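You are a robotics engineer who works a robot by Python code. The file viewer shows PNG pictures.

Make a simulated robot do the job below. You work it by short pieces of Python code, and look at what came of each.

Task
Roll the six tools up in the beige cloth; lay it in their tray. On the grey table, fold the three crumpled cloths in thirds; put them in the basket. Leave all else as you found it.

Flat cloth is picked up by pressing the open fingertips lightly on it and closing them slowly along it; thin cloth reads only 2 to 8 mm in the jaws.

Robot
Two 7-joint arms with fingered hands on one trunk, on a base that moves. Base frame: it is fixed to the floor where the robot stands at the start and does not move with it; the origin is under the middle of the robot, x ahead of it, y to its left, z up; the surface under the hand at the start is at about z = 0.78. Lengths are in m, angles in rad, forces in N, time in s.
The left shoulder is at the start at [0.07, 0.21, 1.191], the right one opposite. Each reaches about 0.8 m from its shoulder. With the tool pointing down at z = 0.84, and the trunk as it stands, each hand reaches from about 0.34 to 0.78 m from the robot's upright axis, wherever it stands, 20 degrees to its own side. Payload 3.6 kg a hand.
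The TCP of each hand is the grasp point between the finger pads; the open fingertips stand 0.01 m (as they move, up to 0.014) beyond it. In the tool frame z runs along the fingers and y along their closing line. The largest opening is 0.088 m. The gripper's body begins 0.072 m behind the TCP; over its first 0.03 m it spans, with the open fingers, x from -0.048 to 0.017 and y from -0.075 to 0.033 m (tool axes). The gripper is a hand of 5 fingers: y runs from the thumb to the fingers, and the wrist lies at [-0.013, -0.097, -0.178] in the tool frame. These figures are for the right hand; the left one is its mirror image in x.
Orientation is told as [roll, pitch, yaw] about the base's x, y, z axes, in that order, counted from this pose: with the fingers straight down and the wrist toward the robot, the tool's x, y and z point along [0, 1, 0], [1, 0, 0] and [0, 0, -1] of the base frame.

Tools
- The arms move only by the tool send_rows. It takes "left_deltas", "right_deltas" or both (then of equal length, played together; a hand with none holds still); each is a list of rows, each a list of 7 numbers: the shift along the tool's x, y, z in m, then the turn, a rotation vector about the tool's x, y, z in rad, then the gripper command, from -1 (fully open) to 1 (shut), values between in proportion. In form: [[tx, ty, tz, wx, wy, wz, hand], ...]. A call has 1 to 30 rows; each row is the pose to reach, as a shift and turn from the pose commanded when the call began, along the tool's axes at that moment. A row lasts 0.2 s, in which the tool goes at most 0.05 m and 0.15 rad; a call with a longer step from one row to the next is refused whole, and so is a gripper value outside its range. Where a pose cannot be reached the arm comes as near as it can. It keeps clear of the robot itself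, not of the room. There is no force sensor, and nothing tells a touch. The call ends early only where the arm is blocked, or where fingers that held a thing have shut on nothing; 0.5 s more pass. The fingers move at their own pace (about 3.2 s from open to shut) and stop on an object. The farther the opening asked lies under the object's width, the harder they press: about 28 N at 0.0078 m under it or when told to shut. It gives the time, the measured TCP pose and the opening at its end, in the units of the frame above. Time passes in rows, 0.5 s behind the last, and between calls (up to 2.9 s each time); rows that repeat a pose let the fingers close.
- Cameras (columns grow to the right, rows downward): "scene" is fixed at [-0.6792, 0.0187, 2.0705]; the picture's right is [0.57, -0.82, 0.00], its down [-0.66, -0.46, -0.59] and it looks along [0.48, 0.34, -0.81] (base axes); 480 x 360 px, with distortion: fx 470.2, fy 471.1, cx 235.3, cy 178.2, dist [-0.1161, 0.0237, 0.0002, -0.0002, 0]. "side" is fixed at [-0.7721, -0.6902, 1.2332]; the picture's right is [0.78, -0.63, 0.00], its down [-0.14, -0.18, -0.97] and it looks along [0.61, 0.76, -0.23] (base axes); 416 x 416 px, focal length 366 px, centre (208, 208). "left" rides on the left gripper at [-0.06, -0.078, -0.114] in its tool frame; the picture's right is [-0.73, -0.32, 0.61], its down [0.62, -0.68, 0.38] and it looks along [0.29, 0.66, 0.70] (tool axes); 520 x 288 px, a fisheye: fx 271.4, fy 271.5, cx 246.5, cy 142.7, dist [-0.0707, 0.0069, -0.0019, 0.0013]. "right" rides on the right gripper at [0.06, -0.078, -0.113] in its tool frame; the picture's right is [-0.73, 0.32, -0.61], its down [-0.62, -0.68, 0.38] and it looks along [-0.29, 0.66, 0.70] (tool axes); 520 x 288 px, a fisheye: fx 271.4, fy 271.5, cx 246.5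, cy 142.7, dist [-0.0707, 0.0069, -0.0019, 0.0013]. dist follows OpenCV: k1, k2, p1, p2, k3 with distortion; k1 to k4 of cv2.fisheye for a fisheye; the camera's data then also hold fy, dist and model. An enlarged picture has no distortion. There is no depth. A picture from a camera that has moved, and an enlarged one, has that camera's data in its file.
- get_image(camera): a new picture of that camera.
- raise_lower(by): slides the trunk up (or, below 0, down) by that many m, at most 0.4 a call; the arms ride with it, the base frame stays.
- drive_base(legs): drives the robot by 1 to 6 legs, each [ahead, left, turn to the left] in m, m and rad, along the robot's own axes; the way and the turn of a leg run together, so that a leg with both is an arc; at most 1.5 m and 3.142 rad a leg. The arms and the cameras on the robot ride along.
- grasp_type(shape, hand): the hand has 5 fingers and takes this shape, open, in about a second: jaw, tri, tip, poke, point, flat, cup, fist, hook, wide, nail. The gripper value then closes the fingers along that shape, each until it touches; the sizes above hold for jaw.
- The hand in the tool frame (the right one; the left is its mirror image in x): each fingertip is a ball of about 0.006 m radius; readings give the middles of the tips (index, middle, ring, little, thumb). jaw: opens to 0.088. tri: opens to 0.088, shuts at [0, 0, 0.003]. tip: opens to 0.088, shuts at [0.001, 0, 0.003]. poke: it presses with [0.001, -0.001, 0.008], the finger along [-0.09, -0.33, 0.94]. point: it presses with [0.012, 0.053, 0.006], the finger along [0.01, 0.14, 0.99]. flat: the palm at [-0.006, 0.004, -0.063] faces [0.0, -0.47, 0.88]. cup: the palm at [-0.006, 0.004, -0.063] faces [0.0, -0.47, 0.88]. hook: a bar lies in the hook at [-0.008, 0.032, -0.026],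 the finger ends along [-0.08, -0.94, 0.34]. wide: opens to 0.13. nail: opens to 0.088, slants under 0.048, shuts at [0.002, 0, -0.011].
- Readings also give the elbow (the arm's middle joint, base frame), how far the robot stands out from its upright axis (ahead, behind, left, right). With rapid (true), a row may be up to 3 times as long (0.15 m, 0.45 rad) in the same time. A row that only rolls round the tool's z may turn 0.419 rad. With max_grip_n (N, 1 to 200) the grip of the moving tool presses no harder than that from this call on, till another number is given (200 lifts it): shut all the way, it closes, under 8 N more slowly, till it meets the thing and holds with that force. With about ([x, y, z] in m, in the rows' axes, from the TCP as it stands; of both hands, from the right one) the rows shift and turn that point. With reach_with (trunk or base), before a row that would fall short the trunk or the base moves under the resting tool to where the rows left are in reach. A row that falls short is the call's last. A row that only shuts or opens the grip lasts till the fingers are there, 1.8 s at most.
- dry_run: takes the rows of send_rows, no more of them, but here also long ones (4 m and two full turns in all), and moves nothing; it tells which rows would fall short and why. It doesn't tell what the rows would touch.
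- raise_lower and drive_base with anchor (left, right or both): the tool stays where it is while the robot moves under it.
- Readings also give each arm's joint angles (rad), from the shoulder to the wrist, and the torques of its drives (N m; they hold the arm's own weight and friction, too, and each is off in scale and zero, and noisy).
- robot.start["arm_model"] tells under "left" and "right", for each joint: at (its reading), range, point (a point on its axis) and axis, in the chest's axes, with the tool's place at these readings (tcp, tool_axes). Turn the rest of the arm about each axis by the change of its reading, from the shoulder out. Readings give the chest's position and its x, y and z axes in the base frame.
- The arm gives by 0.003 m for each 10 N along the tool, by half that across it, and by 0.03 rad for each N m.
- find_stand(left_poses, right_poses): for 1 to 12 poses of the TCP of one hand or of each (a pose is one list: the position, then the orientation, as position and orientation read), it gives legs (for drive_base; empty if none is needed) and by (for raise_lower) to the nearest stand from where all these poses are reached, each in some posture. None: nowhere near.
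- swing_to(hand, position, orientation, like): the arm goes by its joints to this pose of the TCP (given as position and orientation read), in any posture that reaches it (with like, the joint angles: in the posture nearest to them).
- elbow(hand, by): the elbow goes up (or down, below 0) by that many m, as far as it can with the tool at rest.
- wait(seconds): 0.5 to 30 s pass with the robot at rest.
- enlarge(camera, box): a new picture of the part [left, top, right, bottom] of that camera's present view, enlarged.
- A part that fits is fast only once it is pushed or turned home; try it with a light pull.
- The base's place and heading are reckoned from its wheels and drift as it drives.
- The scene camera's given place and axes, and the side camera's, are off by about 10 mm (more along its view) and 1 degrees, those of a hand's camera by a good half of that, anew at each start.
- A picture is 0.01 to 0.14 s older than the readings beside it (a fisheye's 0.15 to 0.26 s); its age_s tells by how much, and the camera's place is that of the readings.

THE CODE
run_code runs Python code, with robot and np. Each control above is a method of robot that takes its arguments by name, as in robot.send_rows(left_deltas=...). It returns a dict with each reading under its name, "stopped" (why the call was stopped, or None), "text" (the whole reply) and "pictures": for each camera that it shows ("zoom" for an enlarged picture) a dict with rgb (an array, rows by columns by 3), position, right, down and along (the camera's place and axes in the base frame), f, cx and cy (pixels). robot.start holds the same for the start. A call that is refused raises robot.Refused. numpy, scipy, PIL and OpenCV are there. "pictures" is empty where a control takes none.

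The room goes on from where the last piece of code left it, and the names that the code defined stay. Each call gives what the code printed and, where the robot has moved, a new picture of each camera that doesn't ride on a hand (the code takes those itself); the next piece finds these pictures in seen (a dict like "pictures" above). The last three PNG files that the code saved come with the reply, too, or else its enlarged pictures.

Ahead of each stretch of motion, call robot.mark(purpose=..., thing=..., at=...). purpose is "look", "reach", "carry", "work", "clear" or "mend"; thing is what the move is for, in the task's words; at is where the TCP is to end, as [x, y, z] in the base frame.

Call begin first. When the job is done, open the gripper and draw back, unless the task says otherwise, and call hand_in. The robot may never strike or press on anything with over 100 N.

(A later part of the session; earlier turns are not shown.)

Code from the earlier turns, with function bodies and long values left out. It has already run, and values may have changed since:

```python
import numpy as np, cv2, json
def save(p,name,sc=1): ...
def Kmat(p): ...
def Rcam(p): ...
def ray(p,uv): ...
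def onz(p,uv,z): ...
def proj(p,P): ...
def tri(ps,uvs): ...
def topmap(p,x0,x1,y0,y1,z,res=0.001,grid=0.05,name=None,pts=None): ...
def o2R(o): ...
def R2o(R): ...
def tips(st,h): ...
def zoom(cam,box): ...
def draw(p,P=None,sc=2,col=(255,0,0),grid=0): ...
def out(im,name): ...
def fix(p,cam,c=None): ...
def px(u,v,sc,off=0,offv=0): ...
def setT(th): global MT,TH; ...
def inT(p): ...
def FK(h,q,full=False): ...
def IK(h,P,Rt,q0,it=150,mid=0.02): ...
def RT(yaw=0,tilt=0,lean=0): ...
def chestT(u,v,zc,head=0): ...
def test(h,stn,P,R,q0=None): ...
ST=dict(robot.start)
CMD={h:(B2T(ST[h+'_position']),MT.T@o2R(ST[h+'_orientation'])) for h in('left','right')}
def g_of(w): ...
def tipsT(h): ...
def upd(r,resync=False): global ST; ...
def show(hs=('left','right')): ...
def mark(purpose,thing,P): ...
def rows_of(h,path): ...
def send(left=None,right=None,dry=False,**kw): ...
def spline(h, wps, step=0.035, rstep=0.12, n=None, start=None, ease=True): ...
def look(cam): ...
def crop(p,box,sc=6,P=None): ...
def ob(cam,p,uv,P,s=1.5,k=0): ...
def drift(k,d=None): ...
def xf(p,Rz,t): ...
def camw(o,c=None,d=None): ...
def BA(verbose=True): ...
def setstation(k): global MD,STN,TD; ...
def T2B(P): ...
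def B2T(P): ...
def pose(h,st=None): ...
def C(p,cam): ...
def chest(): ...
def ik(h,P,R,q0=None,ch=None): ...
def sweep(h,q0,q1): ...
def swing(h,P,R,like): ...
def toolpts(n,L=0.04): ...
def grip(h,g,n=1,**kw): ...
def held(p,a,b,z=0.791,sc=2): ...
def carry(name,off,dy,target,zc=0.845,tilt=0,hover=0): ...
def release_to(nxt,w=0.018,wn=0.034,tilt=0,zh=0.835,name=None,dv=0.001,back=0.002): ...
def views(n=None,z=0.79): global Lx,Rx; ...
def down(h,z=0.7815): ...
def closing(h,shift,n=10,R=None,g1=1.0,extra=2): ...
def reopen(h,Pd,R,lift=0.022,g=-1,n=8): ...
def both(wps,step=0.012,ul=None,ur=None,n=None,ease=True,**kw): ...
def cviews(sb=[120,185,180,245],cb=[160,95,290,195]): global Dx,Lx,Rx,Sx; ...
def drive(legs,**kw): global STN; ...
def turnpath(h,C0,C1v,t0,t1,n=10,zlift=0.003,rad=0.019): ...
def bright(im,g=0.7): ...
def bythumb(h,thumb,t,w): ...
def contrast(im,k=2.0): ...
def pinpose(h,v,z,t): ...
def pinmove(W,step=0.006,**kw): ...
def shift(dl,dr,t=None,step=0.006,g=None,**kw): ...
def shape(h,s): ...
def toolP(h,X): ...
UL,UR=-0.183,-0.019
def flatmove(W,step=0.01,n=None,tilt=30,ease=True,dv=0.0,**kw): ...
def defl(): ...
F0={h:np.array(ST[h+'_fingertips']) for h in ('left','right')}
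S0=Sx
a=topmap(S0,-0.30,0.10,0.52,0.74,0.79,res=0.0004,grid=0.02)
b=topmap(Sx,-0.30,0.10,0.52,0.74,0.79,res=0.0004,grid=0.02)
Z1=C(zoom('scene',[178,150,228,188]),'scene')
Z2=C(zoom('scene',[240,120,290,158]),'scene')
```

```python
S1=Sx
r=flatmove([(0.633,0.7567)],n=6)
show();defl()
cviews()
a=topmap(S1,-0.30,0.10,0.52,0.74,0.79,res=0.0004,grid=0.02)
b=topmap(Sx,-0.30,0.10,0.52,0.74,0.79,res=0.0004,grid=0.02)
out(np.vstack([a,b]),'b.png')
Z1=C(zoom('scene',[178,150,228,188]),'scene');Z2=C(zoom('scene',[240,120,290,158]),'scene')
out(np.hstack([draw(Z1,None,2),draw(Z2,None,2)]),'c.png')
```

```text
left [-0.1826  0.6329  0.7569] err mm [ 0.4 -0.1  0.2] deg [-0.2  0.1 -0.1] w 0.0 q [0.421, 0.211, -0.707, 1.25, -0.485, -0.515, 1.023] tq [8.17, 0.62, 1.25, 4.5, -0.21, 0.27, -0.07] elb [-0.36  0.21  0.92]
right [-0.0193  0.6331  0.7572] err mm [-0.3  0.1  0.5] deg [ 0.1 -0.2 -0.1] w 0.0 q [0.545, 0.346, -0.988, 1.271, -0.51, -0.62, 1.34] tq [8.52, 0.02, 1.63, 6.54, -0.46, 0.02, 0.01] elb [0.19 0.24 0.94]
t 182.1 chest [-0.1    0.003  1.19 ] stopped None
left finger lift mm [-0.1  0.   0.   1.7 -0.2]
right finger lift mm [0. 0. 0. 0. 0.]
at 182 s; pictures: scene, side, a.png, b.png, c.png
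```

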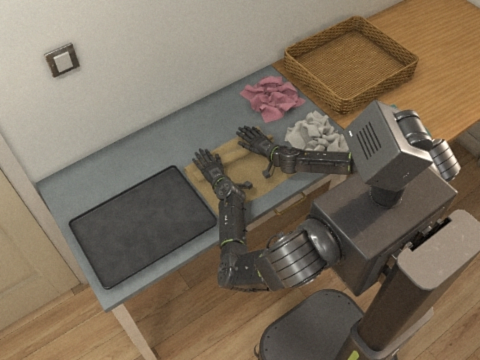

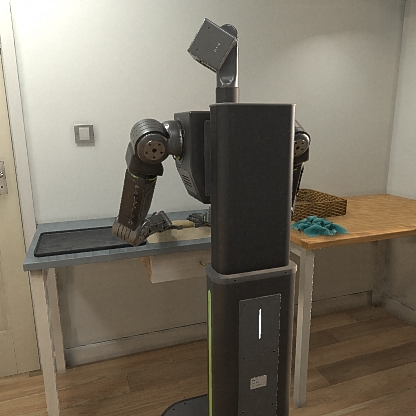

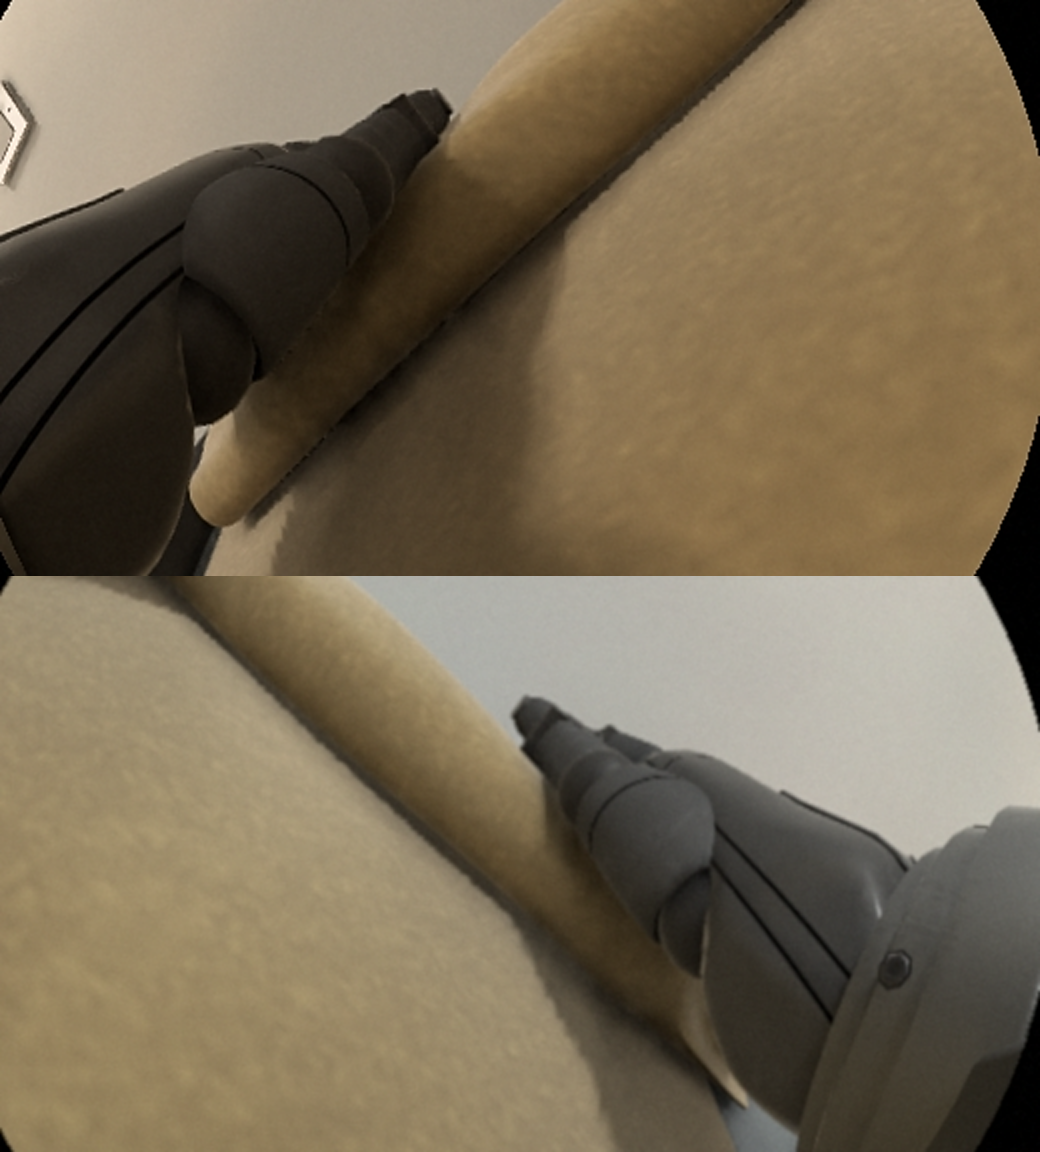

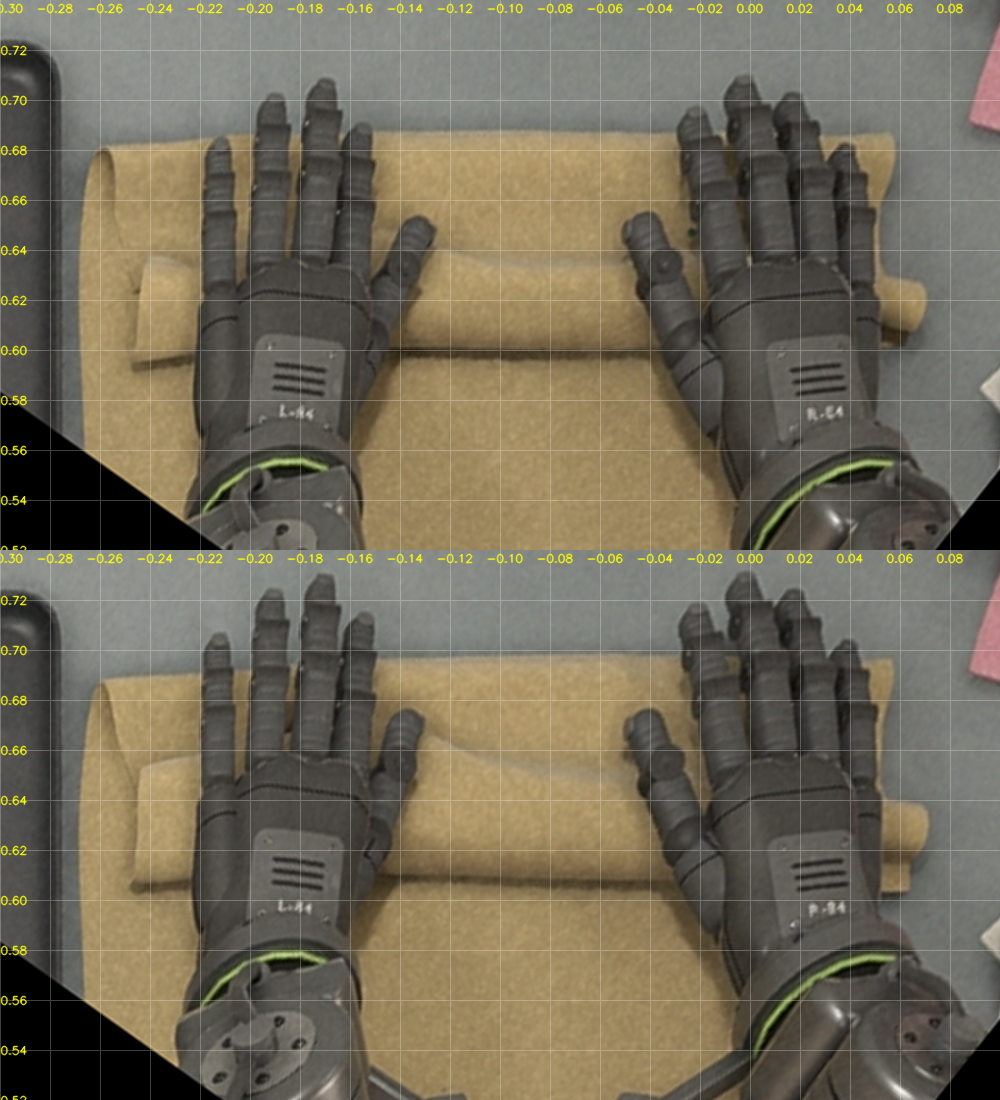

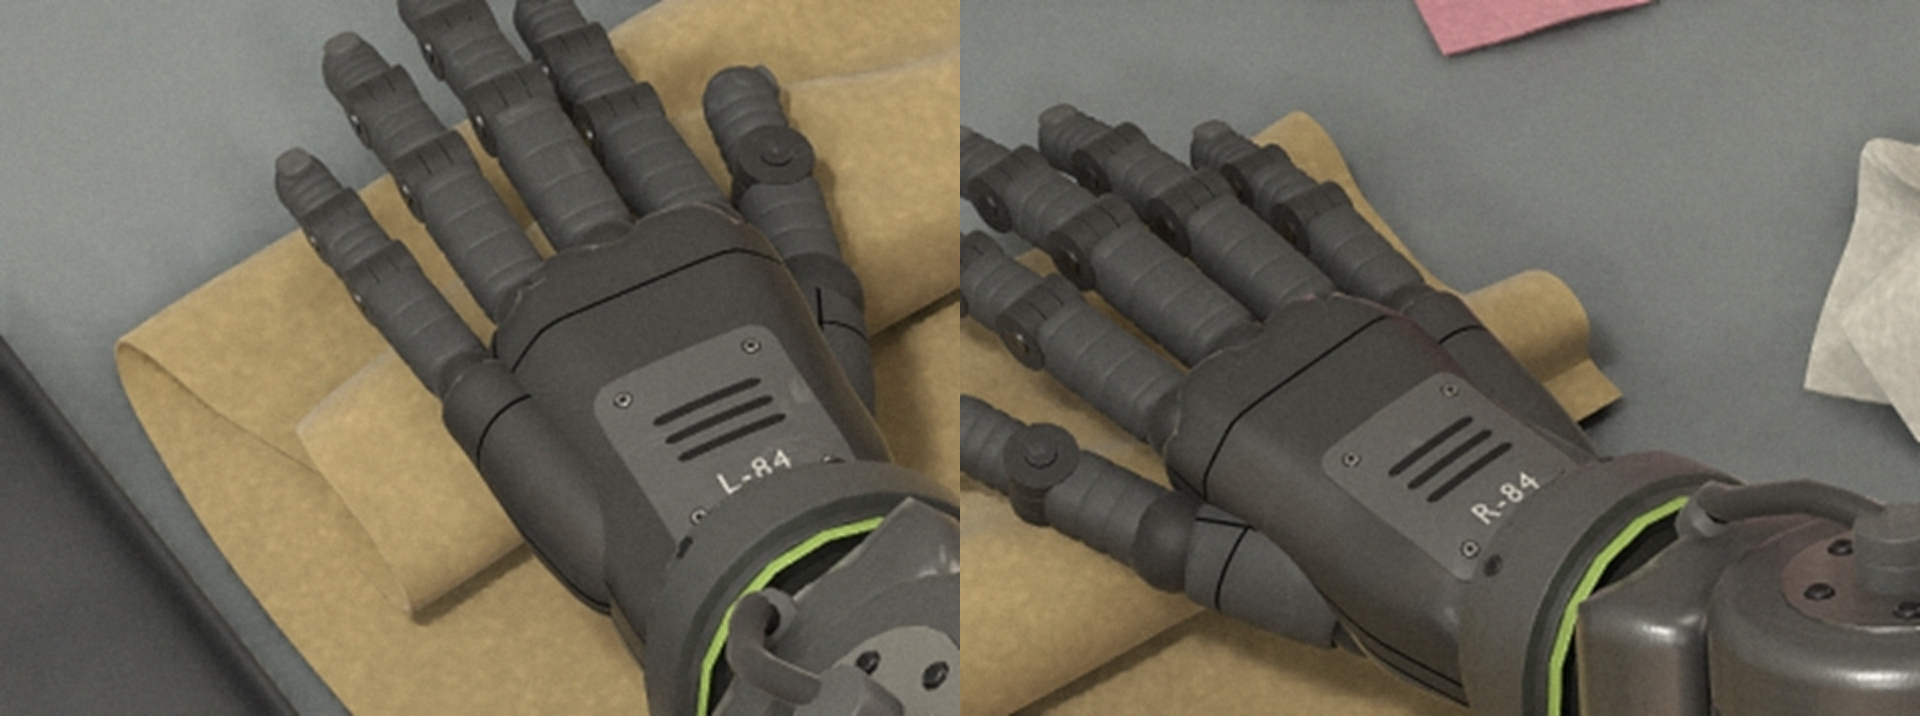

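```python
def rview(S_old=None,v0=0.42,v1=0.72,zl=[185,155,235,193],zr=[245,125,295,163]):
    global Z1,Z2
    cviews(cb=[170,105,300,215])
    b=topmap(Sx,-0.30,0.10,v0,v1,0.79,res=0.0004,grid=0.02)
    out(b,'b.png')
    Z1=C(zoom('scene',zl),'scene');Z2=C(zoom('scene',zr),'scene')
    out(np.hstack([draw(Z1,None,2),draw(Z2,None,2)]),'c.png')
mark('work','beige cloth roll with the six tools',[UL,0.50,0.757])
r=flatmove([(0.565,0.7570)],step=0.007)
show();defl()
rview()
```

```text
left [-0.1823  0.5646  0.7564] err mm [ 0.7 -0.4 -0.6] deg [-0.2  0.1 -0.1] w 0.0807 q [0.227, 0.295, -0.71, 1.536, -0.546, -0.625, 1.037] tq [6.4, 1.23, 1.43, 5.21, -0.18, 0.32, -0.1] elb [-0.38  0.16  0.9 ]
right [-0.0195  0.5656  0.7571] err mm [-0.5  0.6  0.1] deg [ 0.1 -0.3 -0.2] w 0.0 q [0.391, 0.45, -0.998, 1.55, -0.569, -0.759, 1.353] tq [7.21, 0.22, 1.62, 6.95, -0.45, 0.03, -0.05] elb [0.22 0.2  0.93]
t 185.5 chest [-0.1    0.003  1.19 ] stopped None
left finger lift mm [5.4 0.  0.  1.7 1.7]
right finger lift mm [0. 0. 0. 0. 0.]
at 186 s; pictures: scene, side, a.png, b.png, c.png
```

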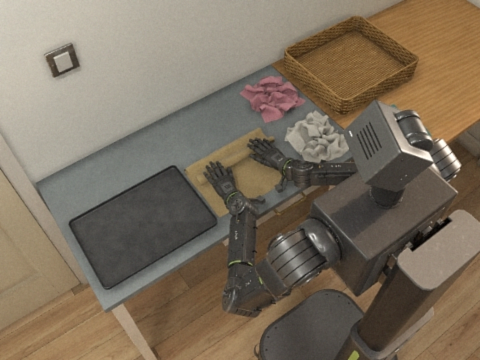

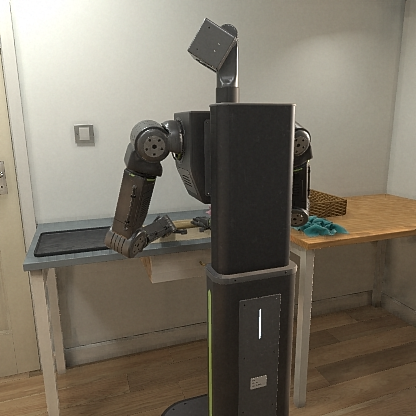

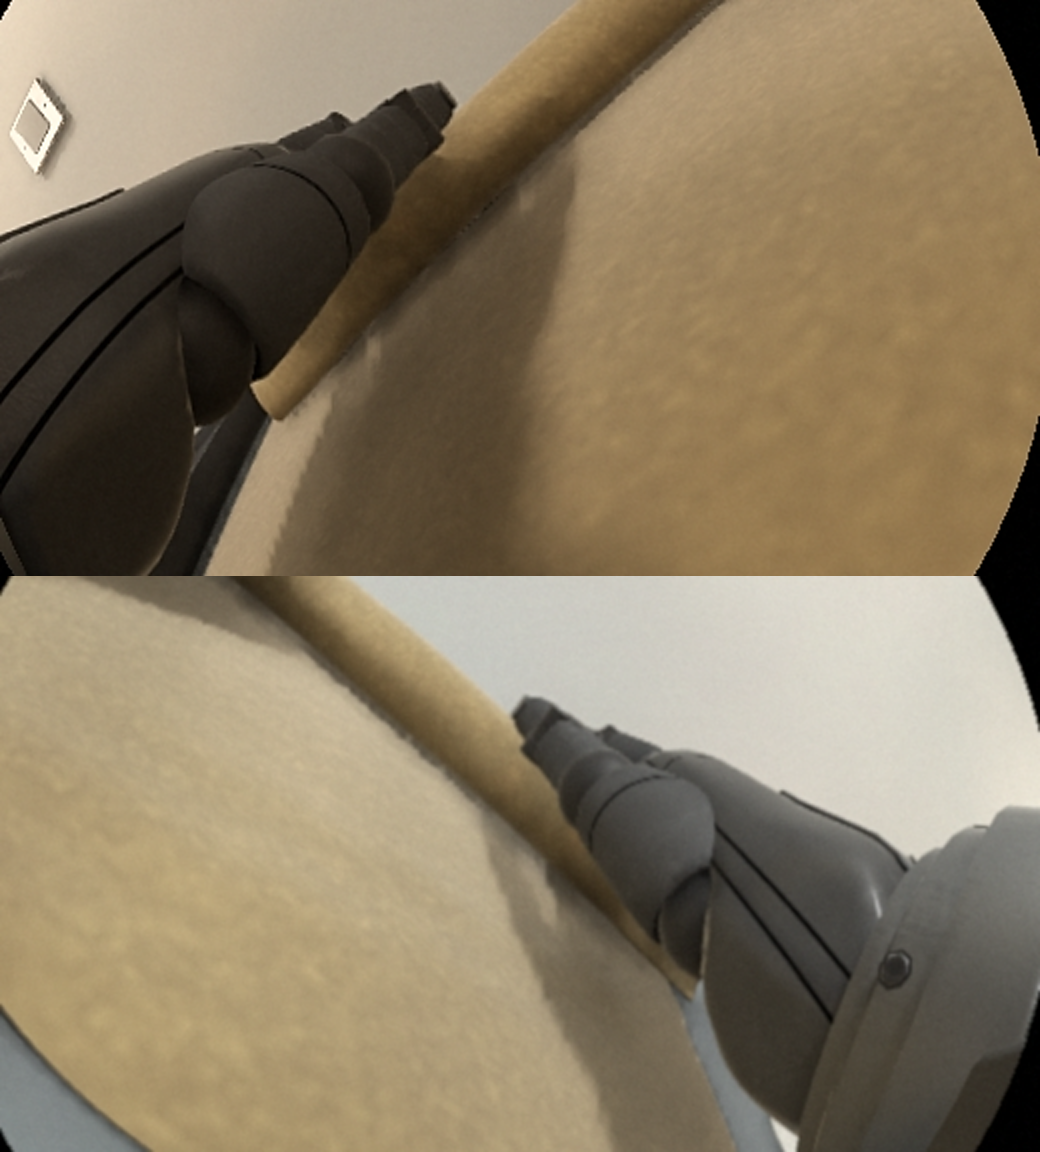

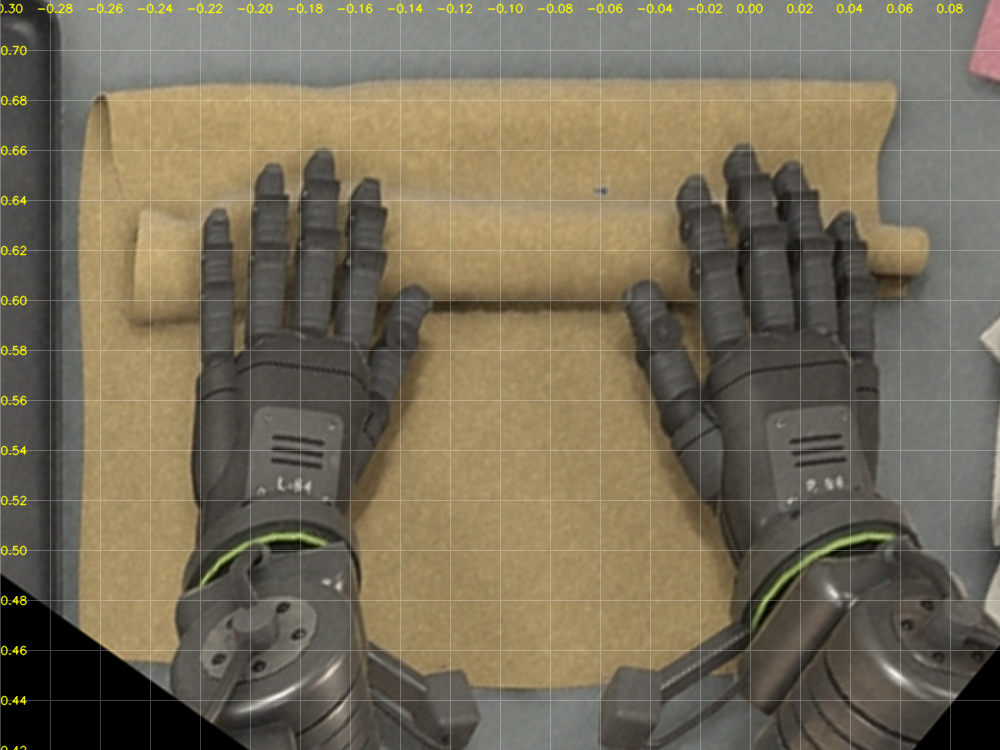

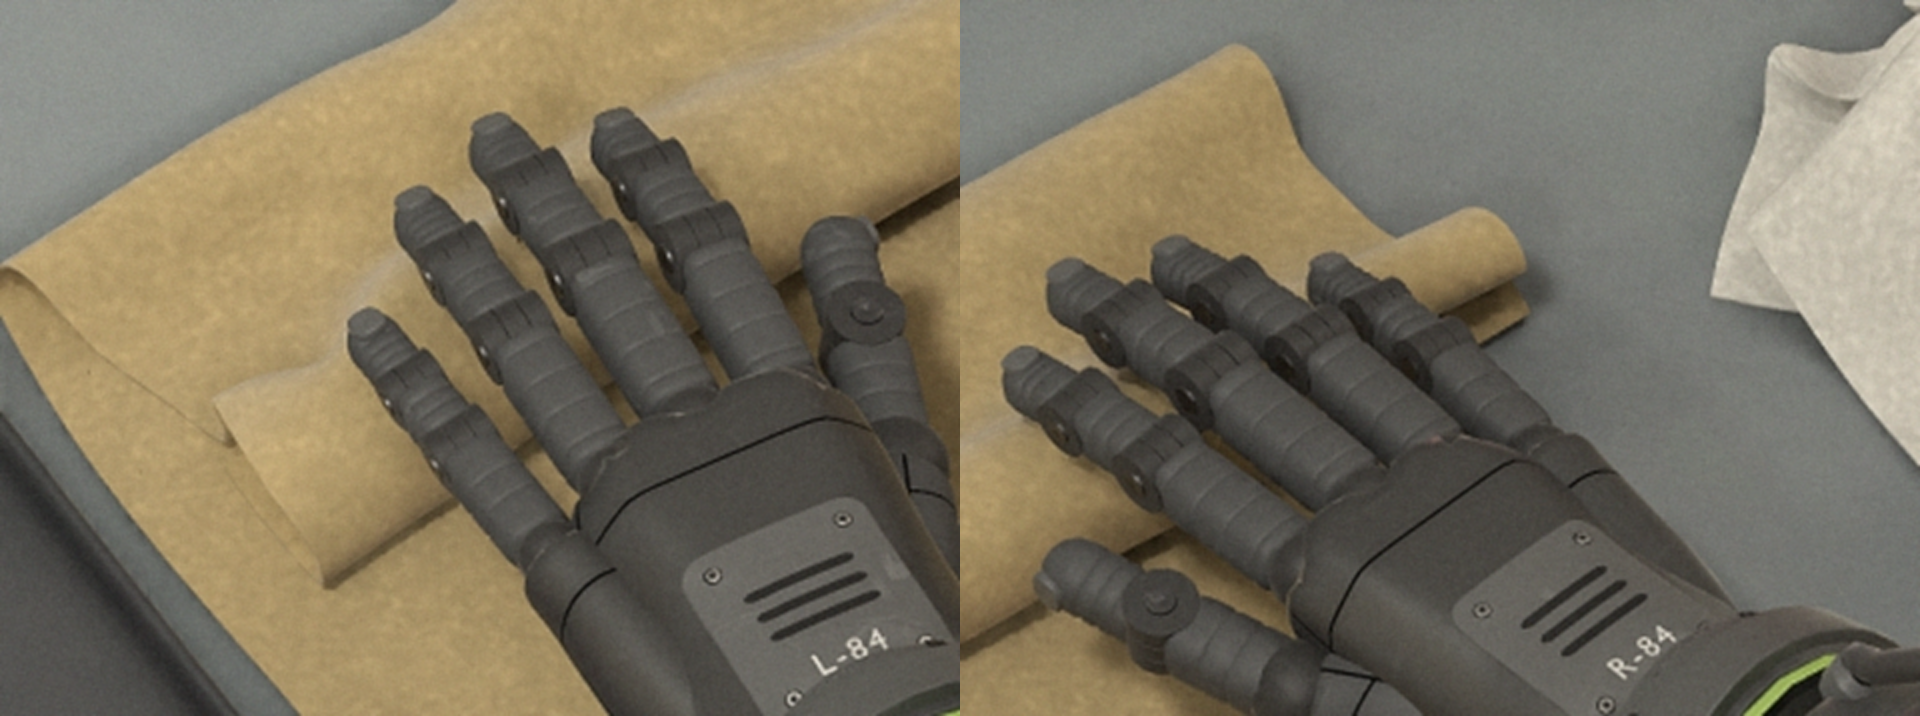

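```python
mark('work','beige cloth roll with the six tools',[UL,0.555,0.754])
pl=spline('left',[([UL,0.572,0.767],RT(-7,29),-1),([UL,0.606,0.767],RT(-7,28),-1),([UL,0.610,0.7535],RT(-7,28),-1)],step=0.012)
pr=spline('right',[([UR,0.572,0.767],RT(7,29),-1),([UR,0.606,0.767],RT(7,28),-1),([UR,0.610,0.7535],RT(7,28),-1)],n=len(pl))
r=send(pl,pr);show();defl()
r=flatmove([(0.560,0.7535)],step=0.006,tilt=28)
show();defl()
rview()
```

```text
left [-0.182   0.6095  0.7546] err mm [ 1.  -0.5  1.1] deg [ 0.2 -0.5 -0.1] w 0.0 q [0.365, 0.243, -0.714, 1.347, -0.449, -0.569, 0.995] tq [6.69, 0.62, 1.14, 3.56, -0.09, 0.18, -0.17] elb [-0.37  0.2   0.92]
right [-0.0198  0.6099  0.7547] err mm [-0.8 -0.1  1.2] deg [0.1 0.1 0. ] w 0.0 q [0.513, 0.387, -1.011, 1.365, -0.461, -0.679, 1.318] tq [6.97, 0.66, 1.49, 5.36, -0.4, -0.01, -0.05] elb [0.2  0.23 0.94]
t 187.8 chest [-0.1    0.002  1.191] stopped None
left finger lift mm [2.7 0.  0.  1.7 1.7]
right finger lift mm [0.  0.  0.  0.  0.5]
left [-0.1825  0.5603  0.7541] err mm [0.5 0.3 0.6] deg [ 0.  -0.3 -0.1] w 0.0 q [0.234, 0.307, -0.724, 1.548, -0.496, -0.651, 1.016] tq [5.19, 0.74, 1.19, 4.32, -0.12, 0.23, -0.07] elb [-0.39  0.16  0.91]
right [-0.0196  0.5602  0.7535] err mm [-0.6  0.2  0. ] deg [ 0.  -0.1 -0.1] w 0.0 q [0.391, 0.456, -1.0, 1.562, -0.515, -0.773, 1.318] tq [6.97, 0.22, 1.6, 6.33, -0.51, 0.14, -0.01] elb [0.22 0.2  0.93]
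t 191.6 chest [-0.1    0.002  1.19 ] stopped None
left finger lift mm [4.4 0.  0.  1.7 0.2]
right finger lift mm [ 0.   0.   0.   0.  -0.9]
at 192 s; pictures: scene, side, a.png, b.png, c.png
```

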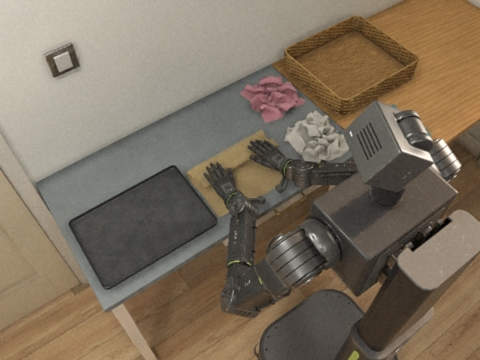

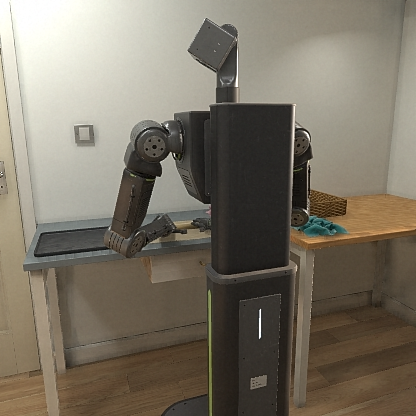

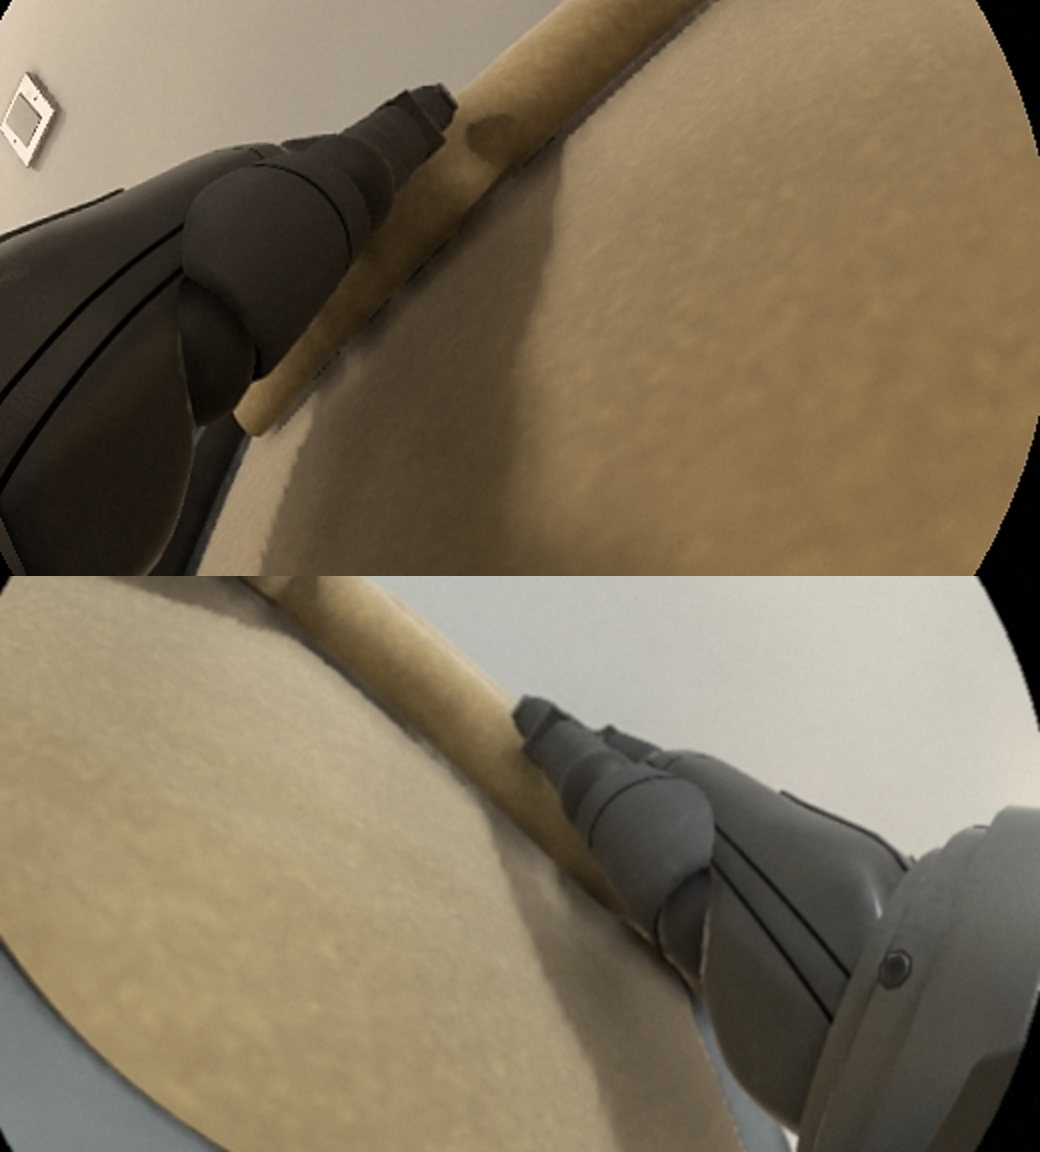

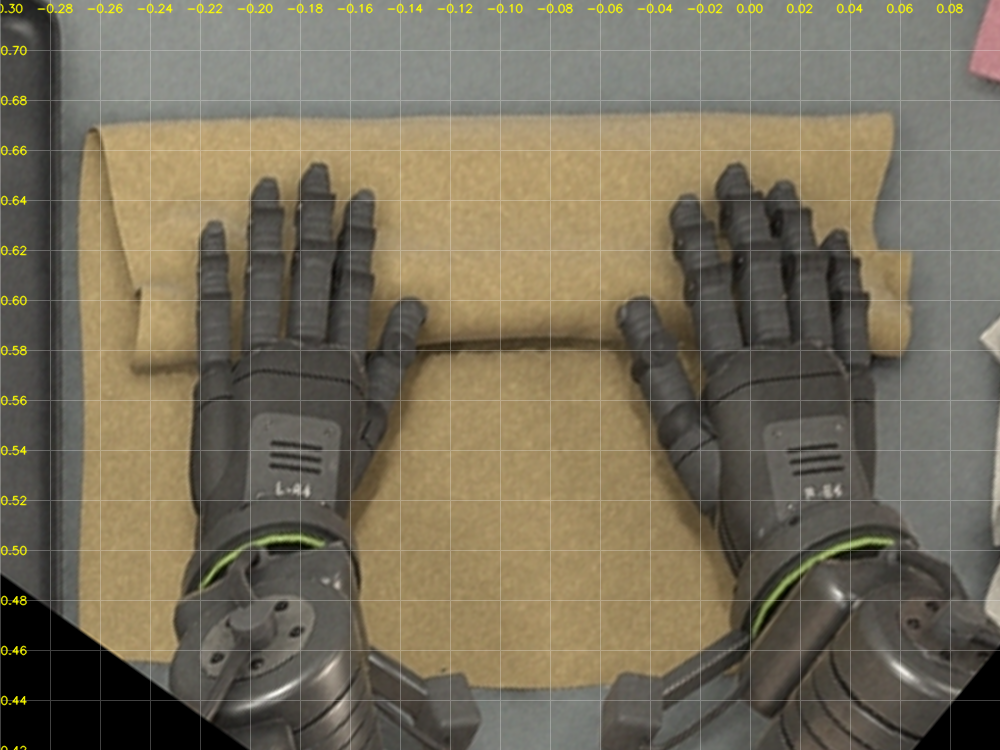

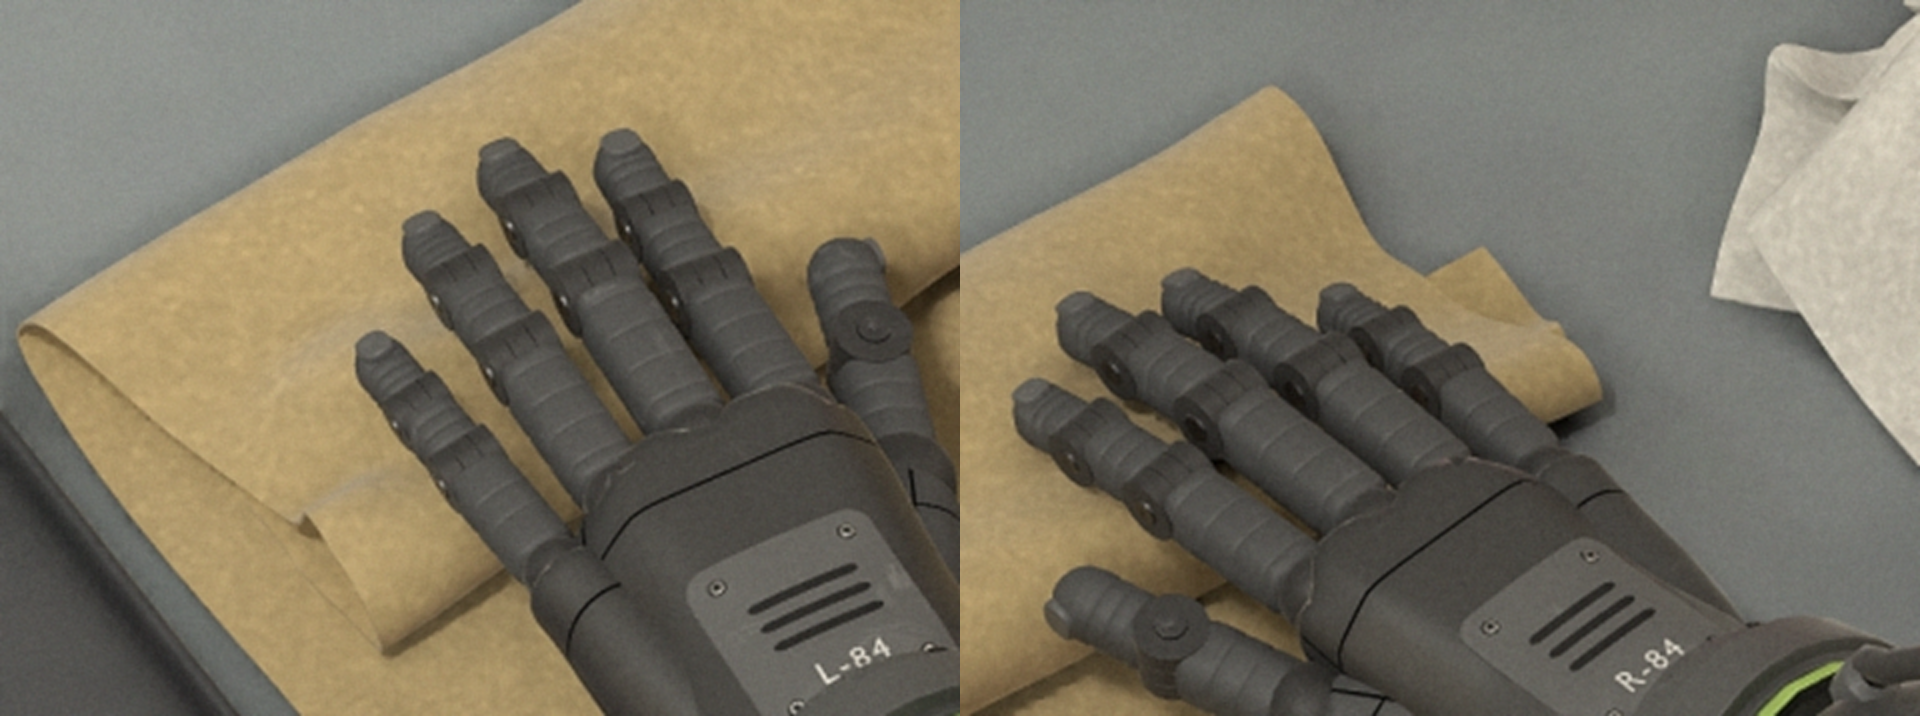

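```python
mark('work','beige cloth roll with the six tools',[UL,0.52,0.751])
r=flatmove([(0.556,0.751),(0.520,0.751)],step=0.006,tilt=28)
show();defl()
rview(zl=[190,160,240,198],zr=[250,128,300,166])
```

```text
left [-0.1818  0.52    0.7536] err mm [1.2 0.  2.6] deg [ 0.9 -0.3 -0. ] w 0.0807 q [0.11, 0.33, -0.705, 1.674, -0.579, -0.672, 1.037] tq [2.07, 1.51, 0.27, 2.53, 0.39, -0.12, -0.11] elb [-0.39  0.12  0.9 ]
right [-0.0194  0.52    0.7526] err mm [-0.4  0.   1.6] deg [ 0.3  0.  -0. ] w 0.0 q [0.304, 0.504, -1.012, 1.688, -0.581, -0.834, 1.351] tq [4.49, 1.45, 0.6, 5.88, -0.19, -0.13, -0.05] elb [0.24 0.17 0.93]
t 194.2 chest [-1.00e-01  1.00e-03  1.19e+00] stopped None
left finger lift mm [3.2 2.1 0.  1.7 0.2]
right finger lift mm [ 2.3  0.   0.   0.  -0.9]
at 195 s; pictures: scene, side, a.png, b.png, c.png
```

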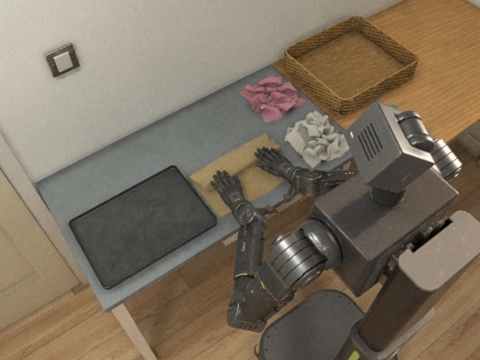

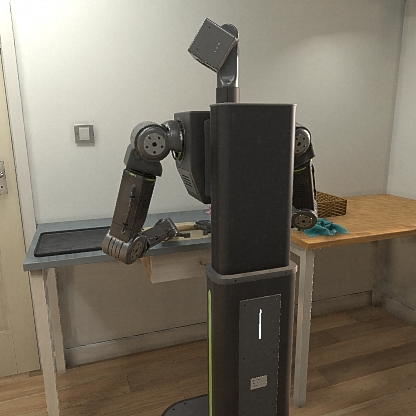

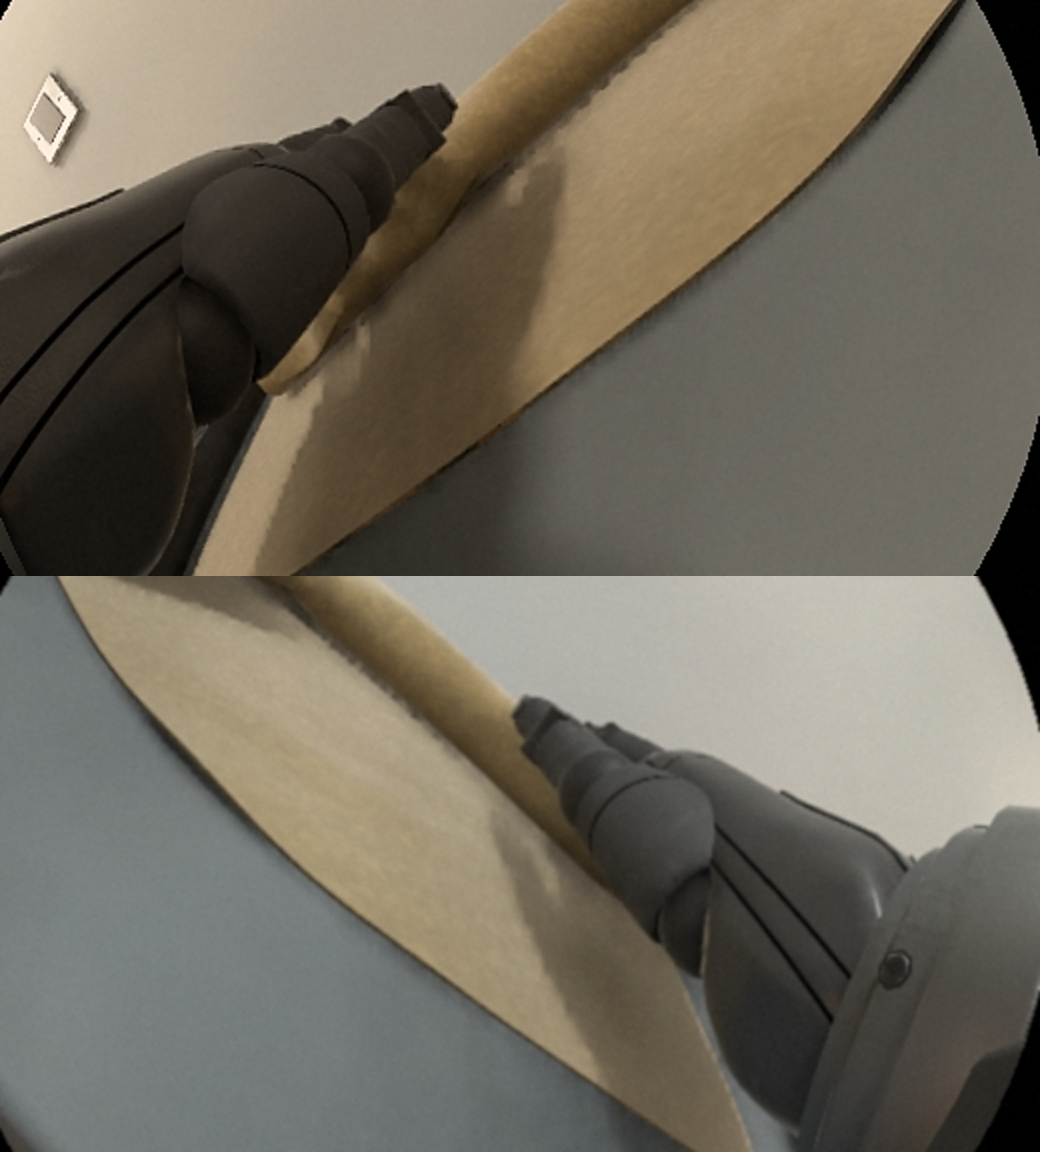

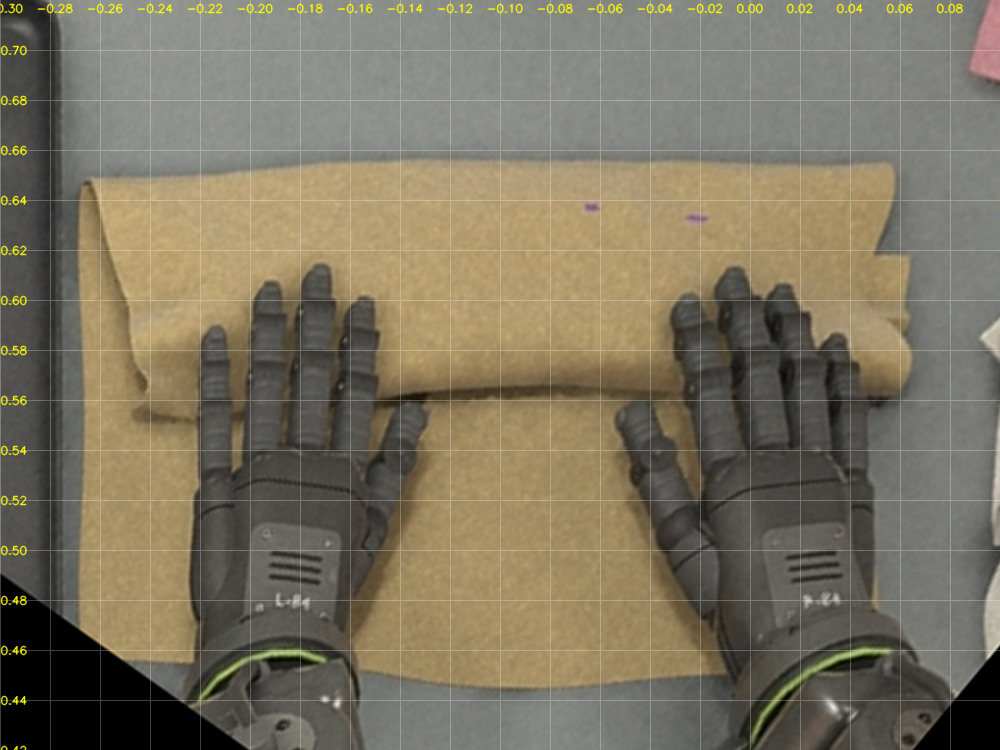

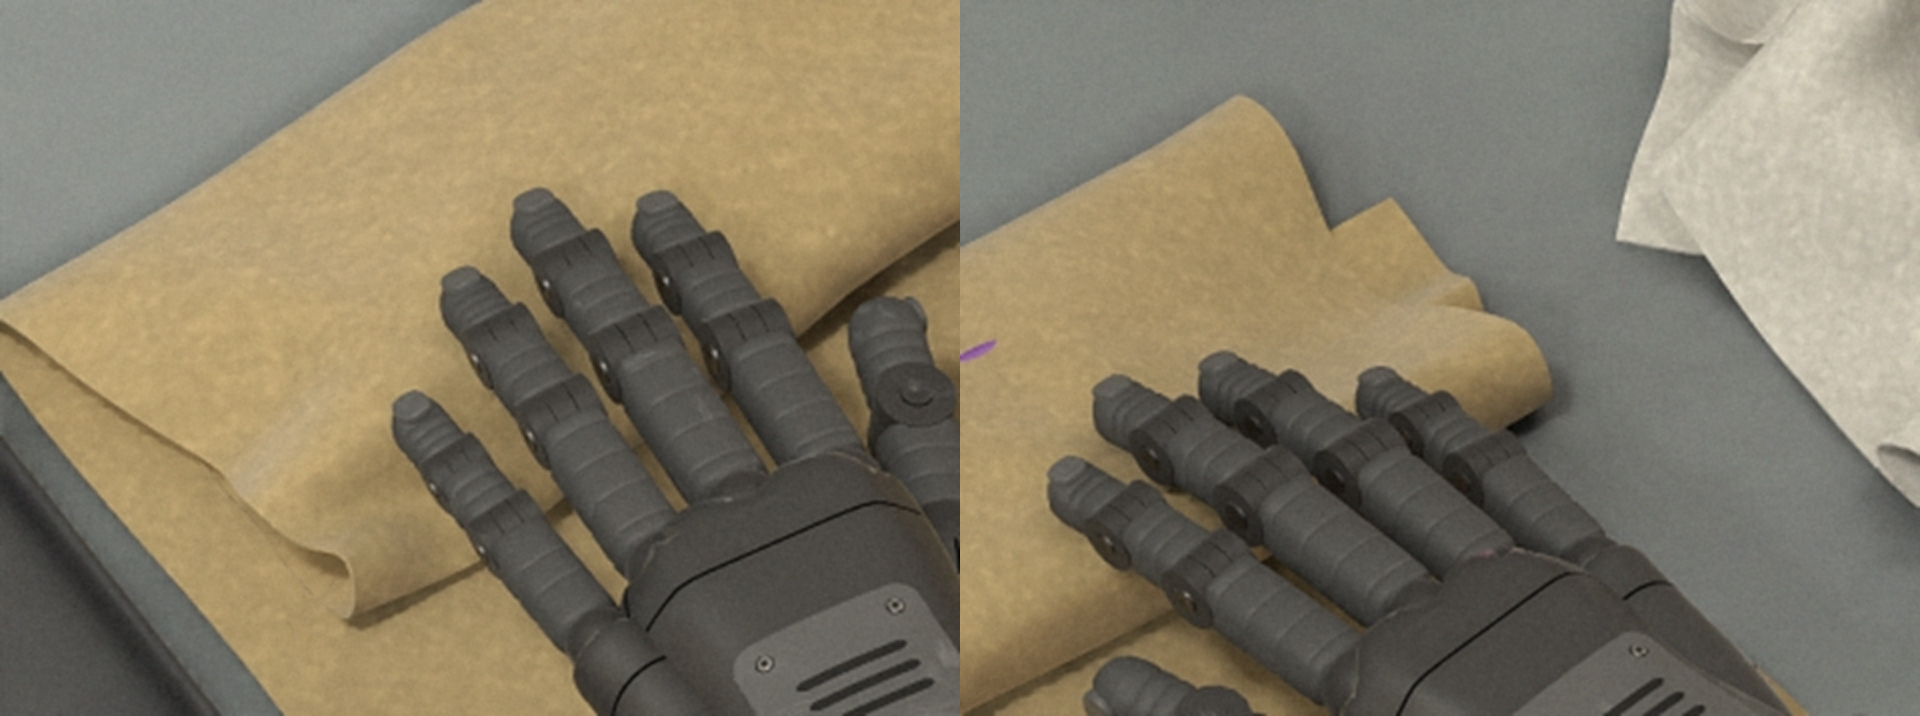

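```python
def stroke(vp,adv=0.058,dz=0.0,tilt=28,e0=0.002,dry=False,dl=0.0005,dr=0.0):
    v0=CMD['left'][0][1];z0=CMD['left'][0][2];vs=vp-e0;ve=vs-2*adv
    ps={}
    for h,u,y,d in(('left',UL,-7,dl),('right',UR,7,dr)):
        R=RT(y,tilt)
        a=spline(h,[([u,v0+0.004,0.769+dz],R,-1),([u,vs-0.004,0.769+dz],R,-1),([u,vs,0.7530+dz+d],R,-1)],n=9)
        W=[([u,vs-f*2*adv,z+dz+d],R,-1) for f,z in((0.15,0.7525),(0.35,0.7510),(0.65,0.7510),(1,0.7520))]
        b=spline(h,W,n=int(np.ceil(2*adv/0.008))+2,start=a[-1])
        ps[h]=a+b
    if dry: return send(ps['left'],ps['right'],dry=True)
    mark('work','beige cloth roll with the six tools',[UL,ve,0.752+dz])
    return send(ps['left'],ps['right'])
print(send([([UL,0.36,0.755],RT(-7,28),-1)],[([UR,0.36,0.755],RT(7,28),-1)],dry=True))
r=stroke(0.579)
show();defl()
rview(v0=0.39,v1=0.69,zl=[200,168,250,206],zr=[255,135,305,173])
```

```text
every row is in reach
left fingertips at the last pose, as now bent (base frame): [[-0.017, 0.457, 0.81], [-0.03, 0.473, 0.812], [-0.05, 0.474, 0.811], [-0.076, 0.463, 0.813], [-0.013, 0.411, 0.811]]
right fingertips at the last pose, as now bent (base frame): [[0.104, 0.416, 0.812], [0.124, 0.419, 0.811], [0.141, 0.408, 0.811], [0.154, 0.383, 0.811], [0.072, 0.382, 0.811]]
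left [-0.1823  0.4614  0.7533] err mm [0.7 0.4 0.8] deg [ 0.3 -0.2 -0.1] w 0.0807 q [-0.054, 0.374, -0.703, 1.843, -0.665, -0.721, 1.056] tq [2.19, 2.26, 0.5, 4.54, 0.01, 0.13, -0.11] elb [-0.41  0.07  0.9 ]
right [-0.0194  0.4615  0.7526] err mm [-0.4  0.5  0.6] deg [ 0.2 -0.1 -0.1] w 0.0 q [0.164, 0.559, -1.018, 1.852, -0.682, -0.915, 1.372] tq [3.39, 1.52, 0.43, 6.27, -0.36, 0.02, 0.01] elb [0.25 0.13 0.92]
t 200.4 chest [-1.00e-01  1.00e-03  1.19e+00] stopped None
left finger lift mm [ 0.2  2.4 -0.3  1.7  1.5]
right finger lift mm [2.7 0.3 0.  0.  0.7]
at 203 s; pictures: scene, side, a.png, b.png, c.png
```

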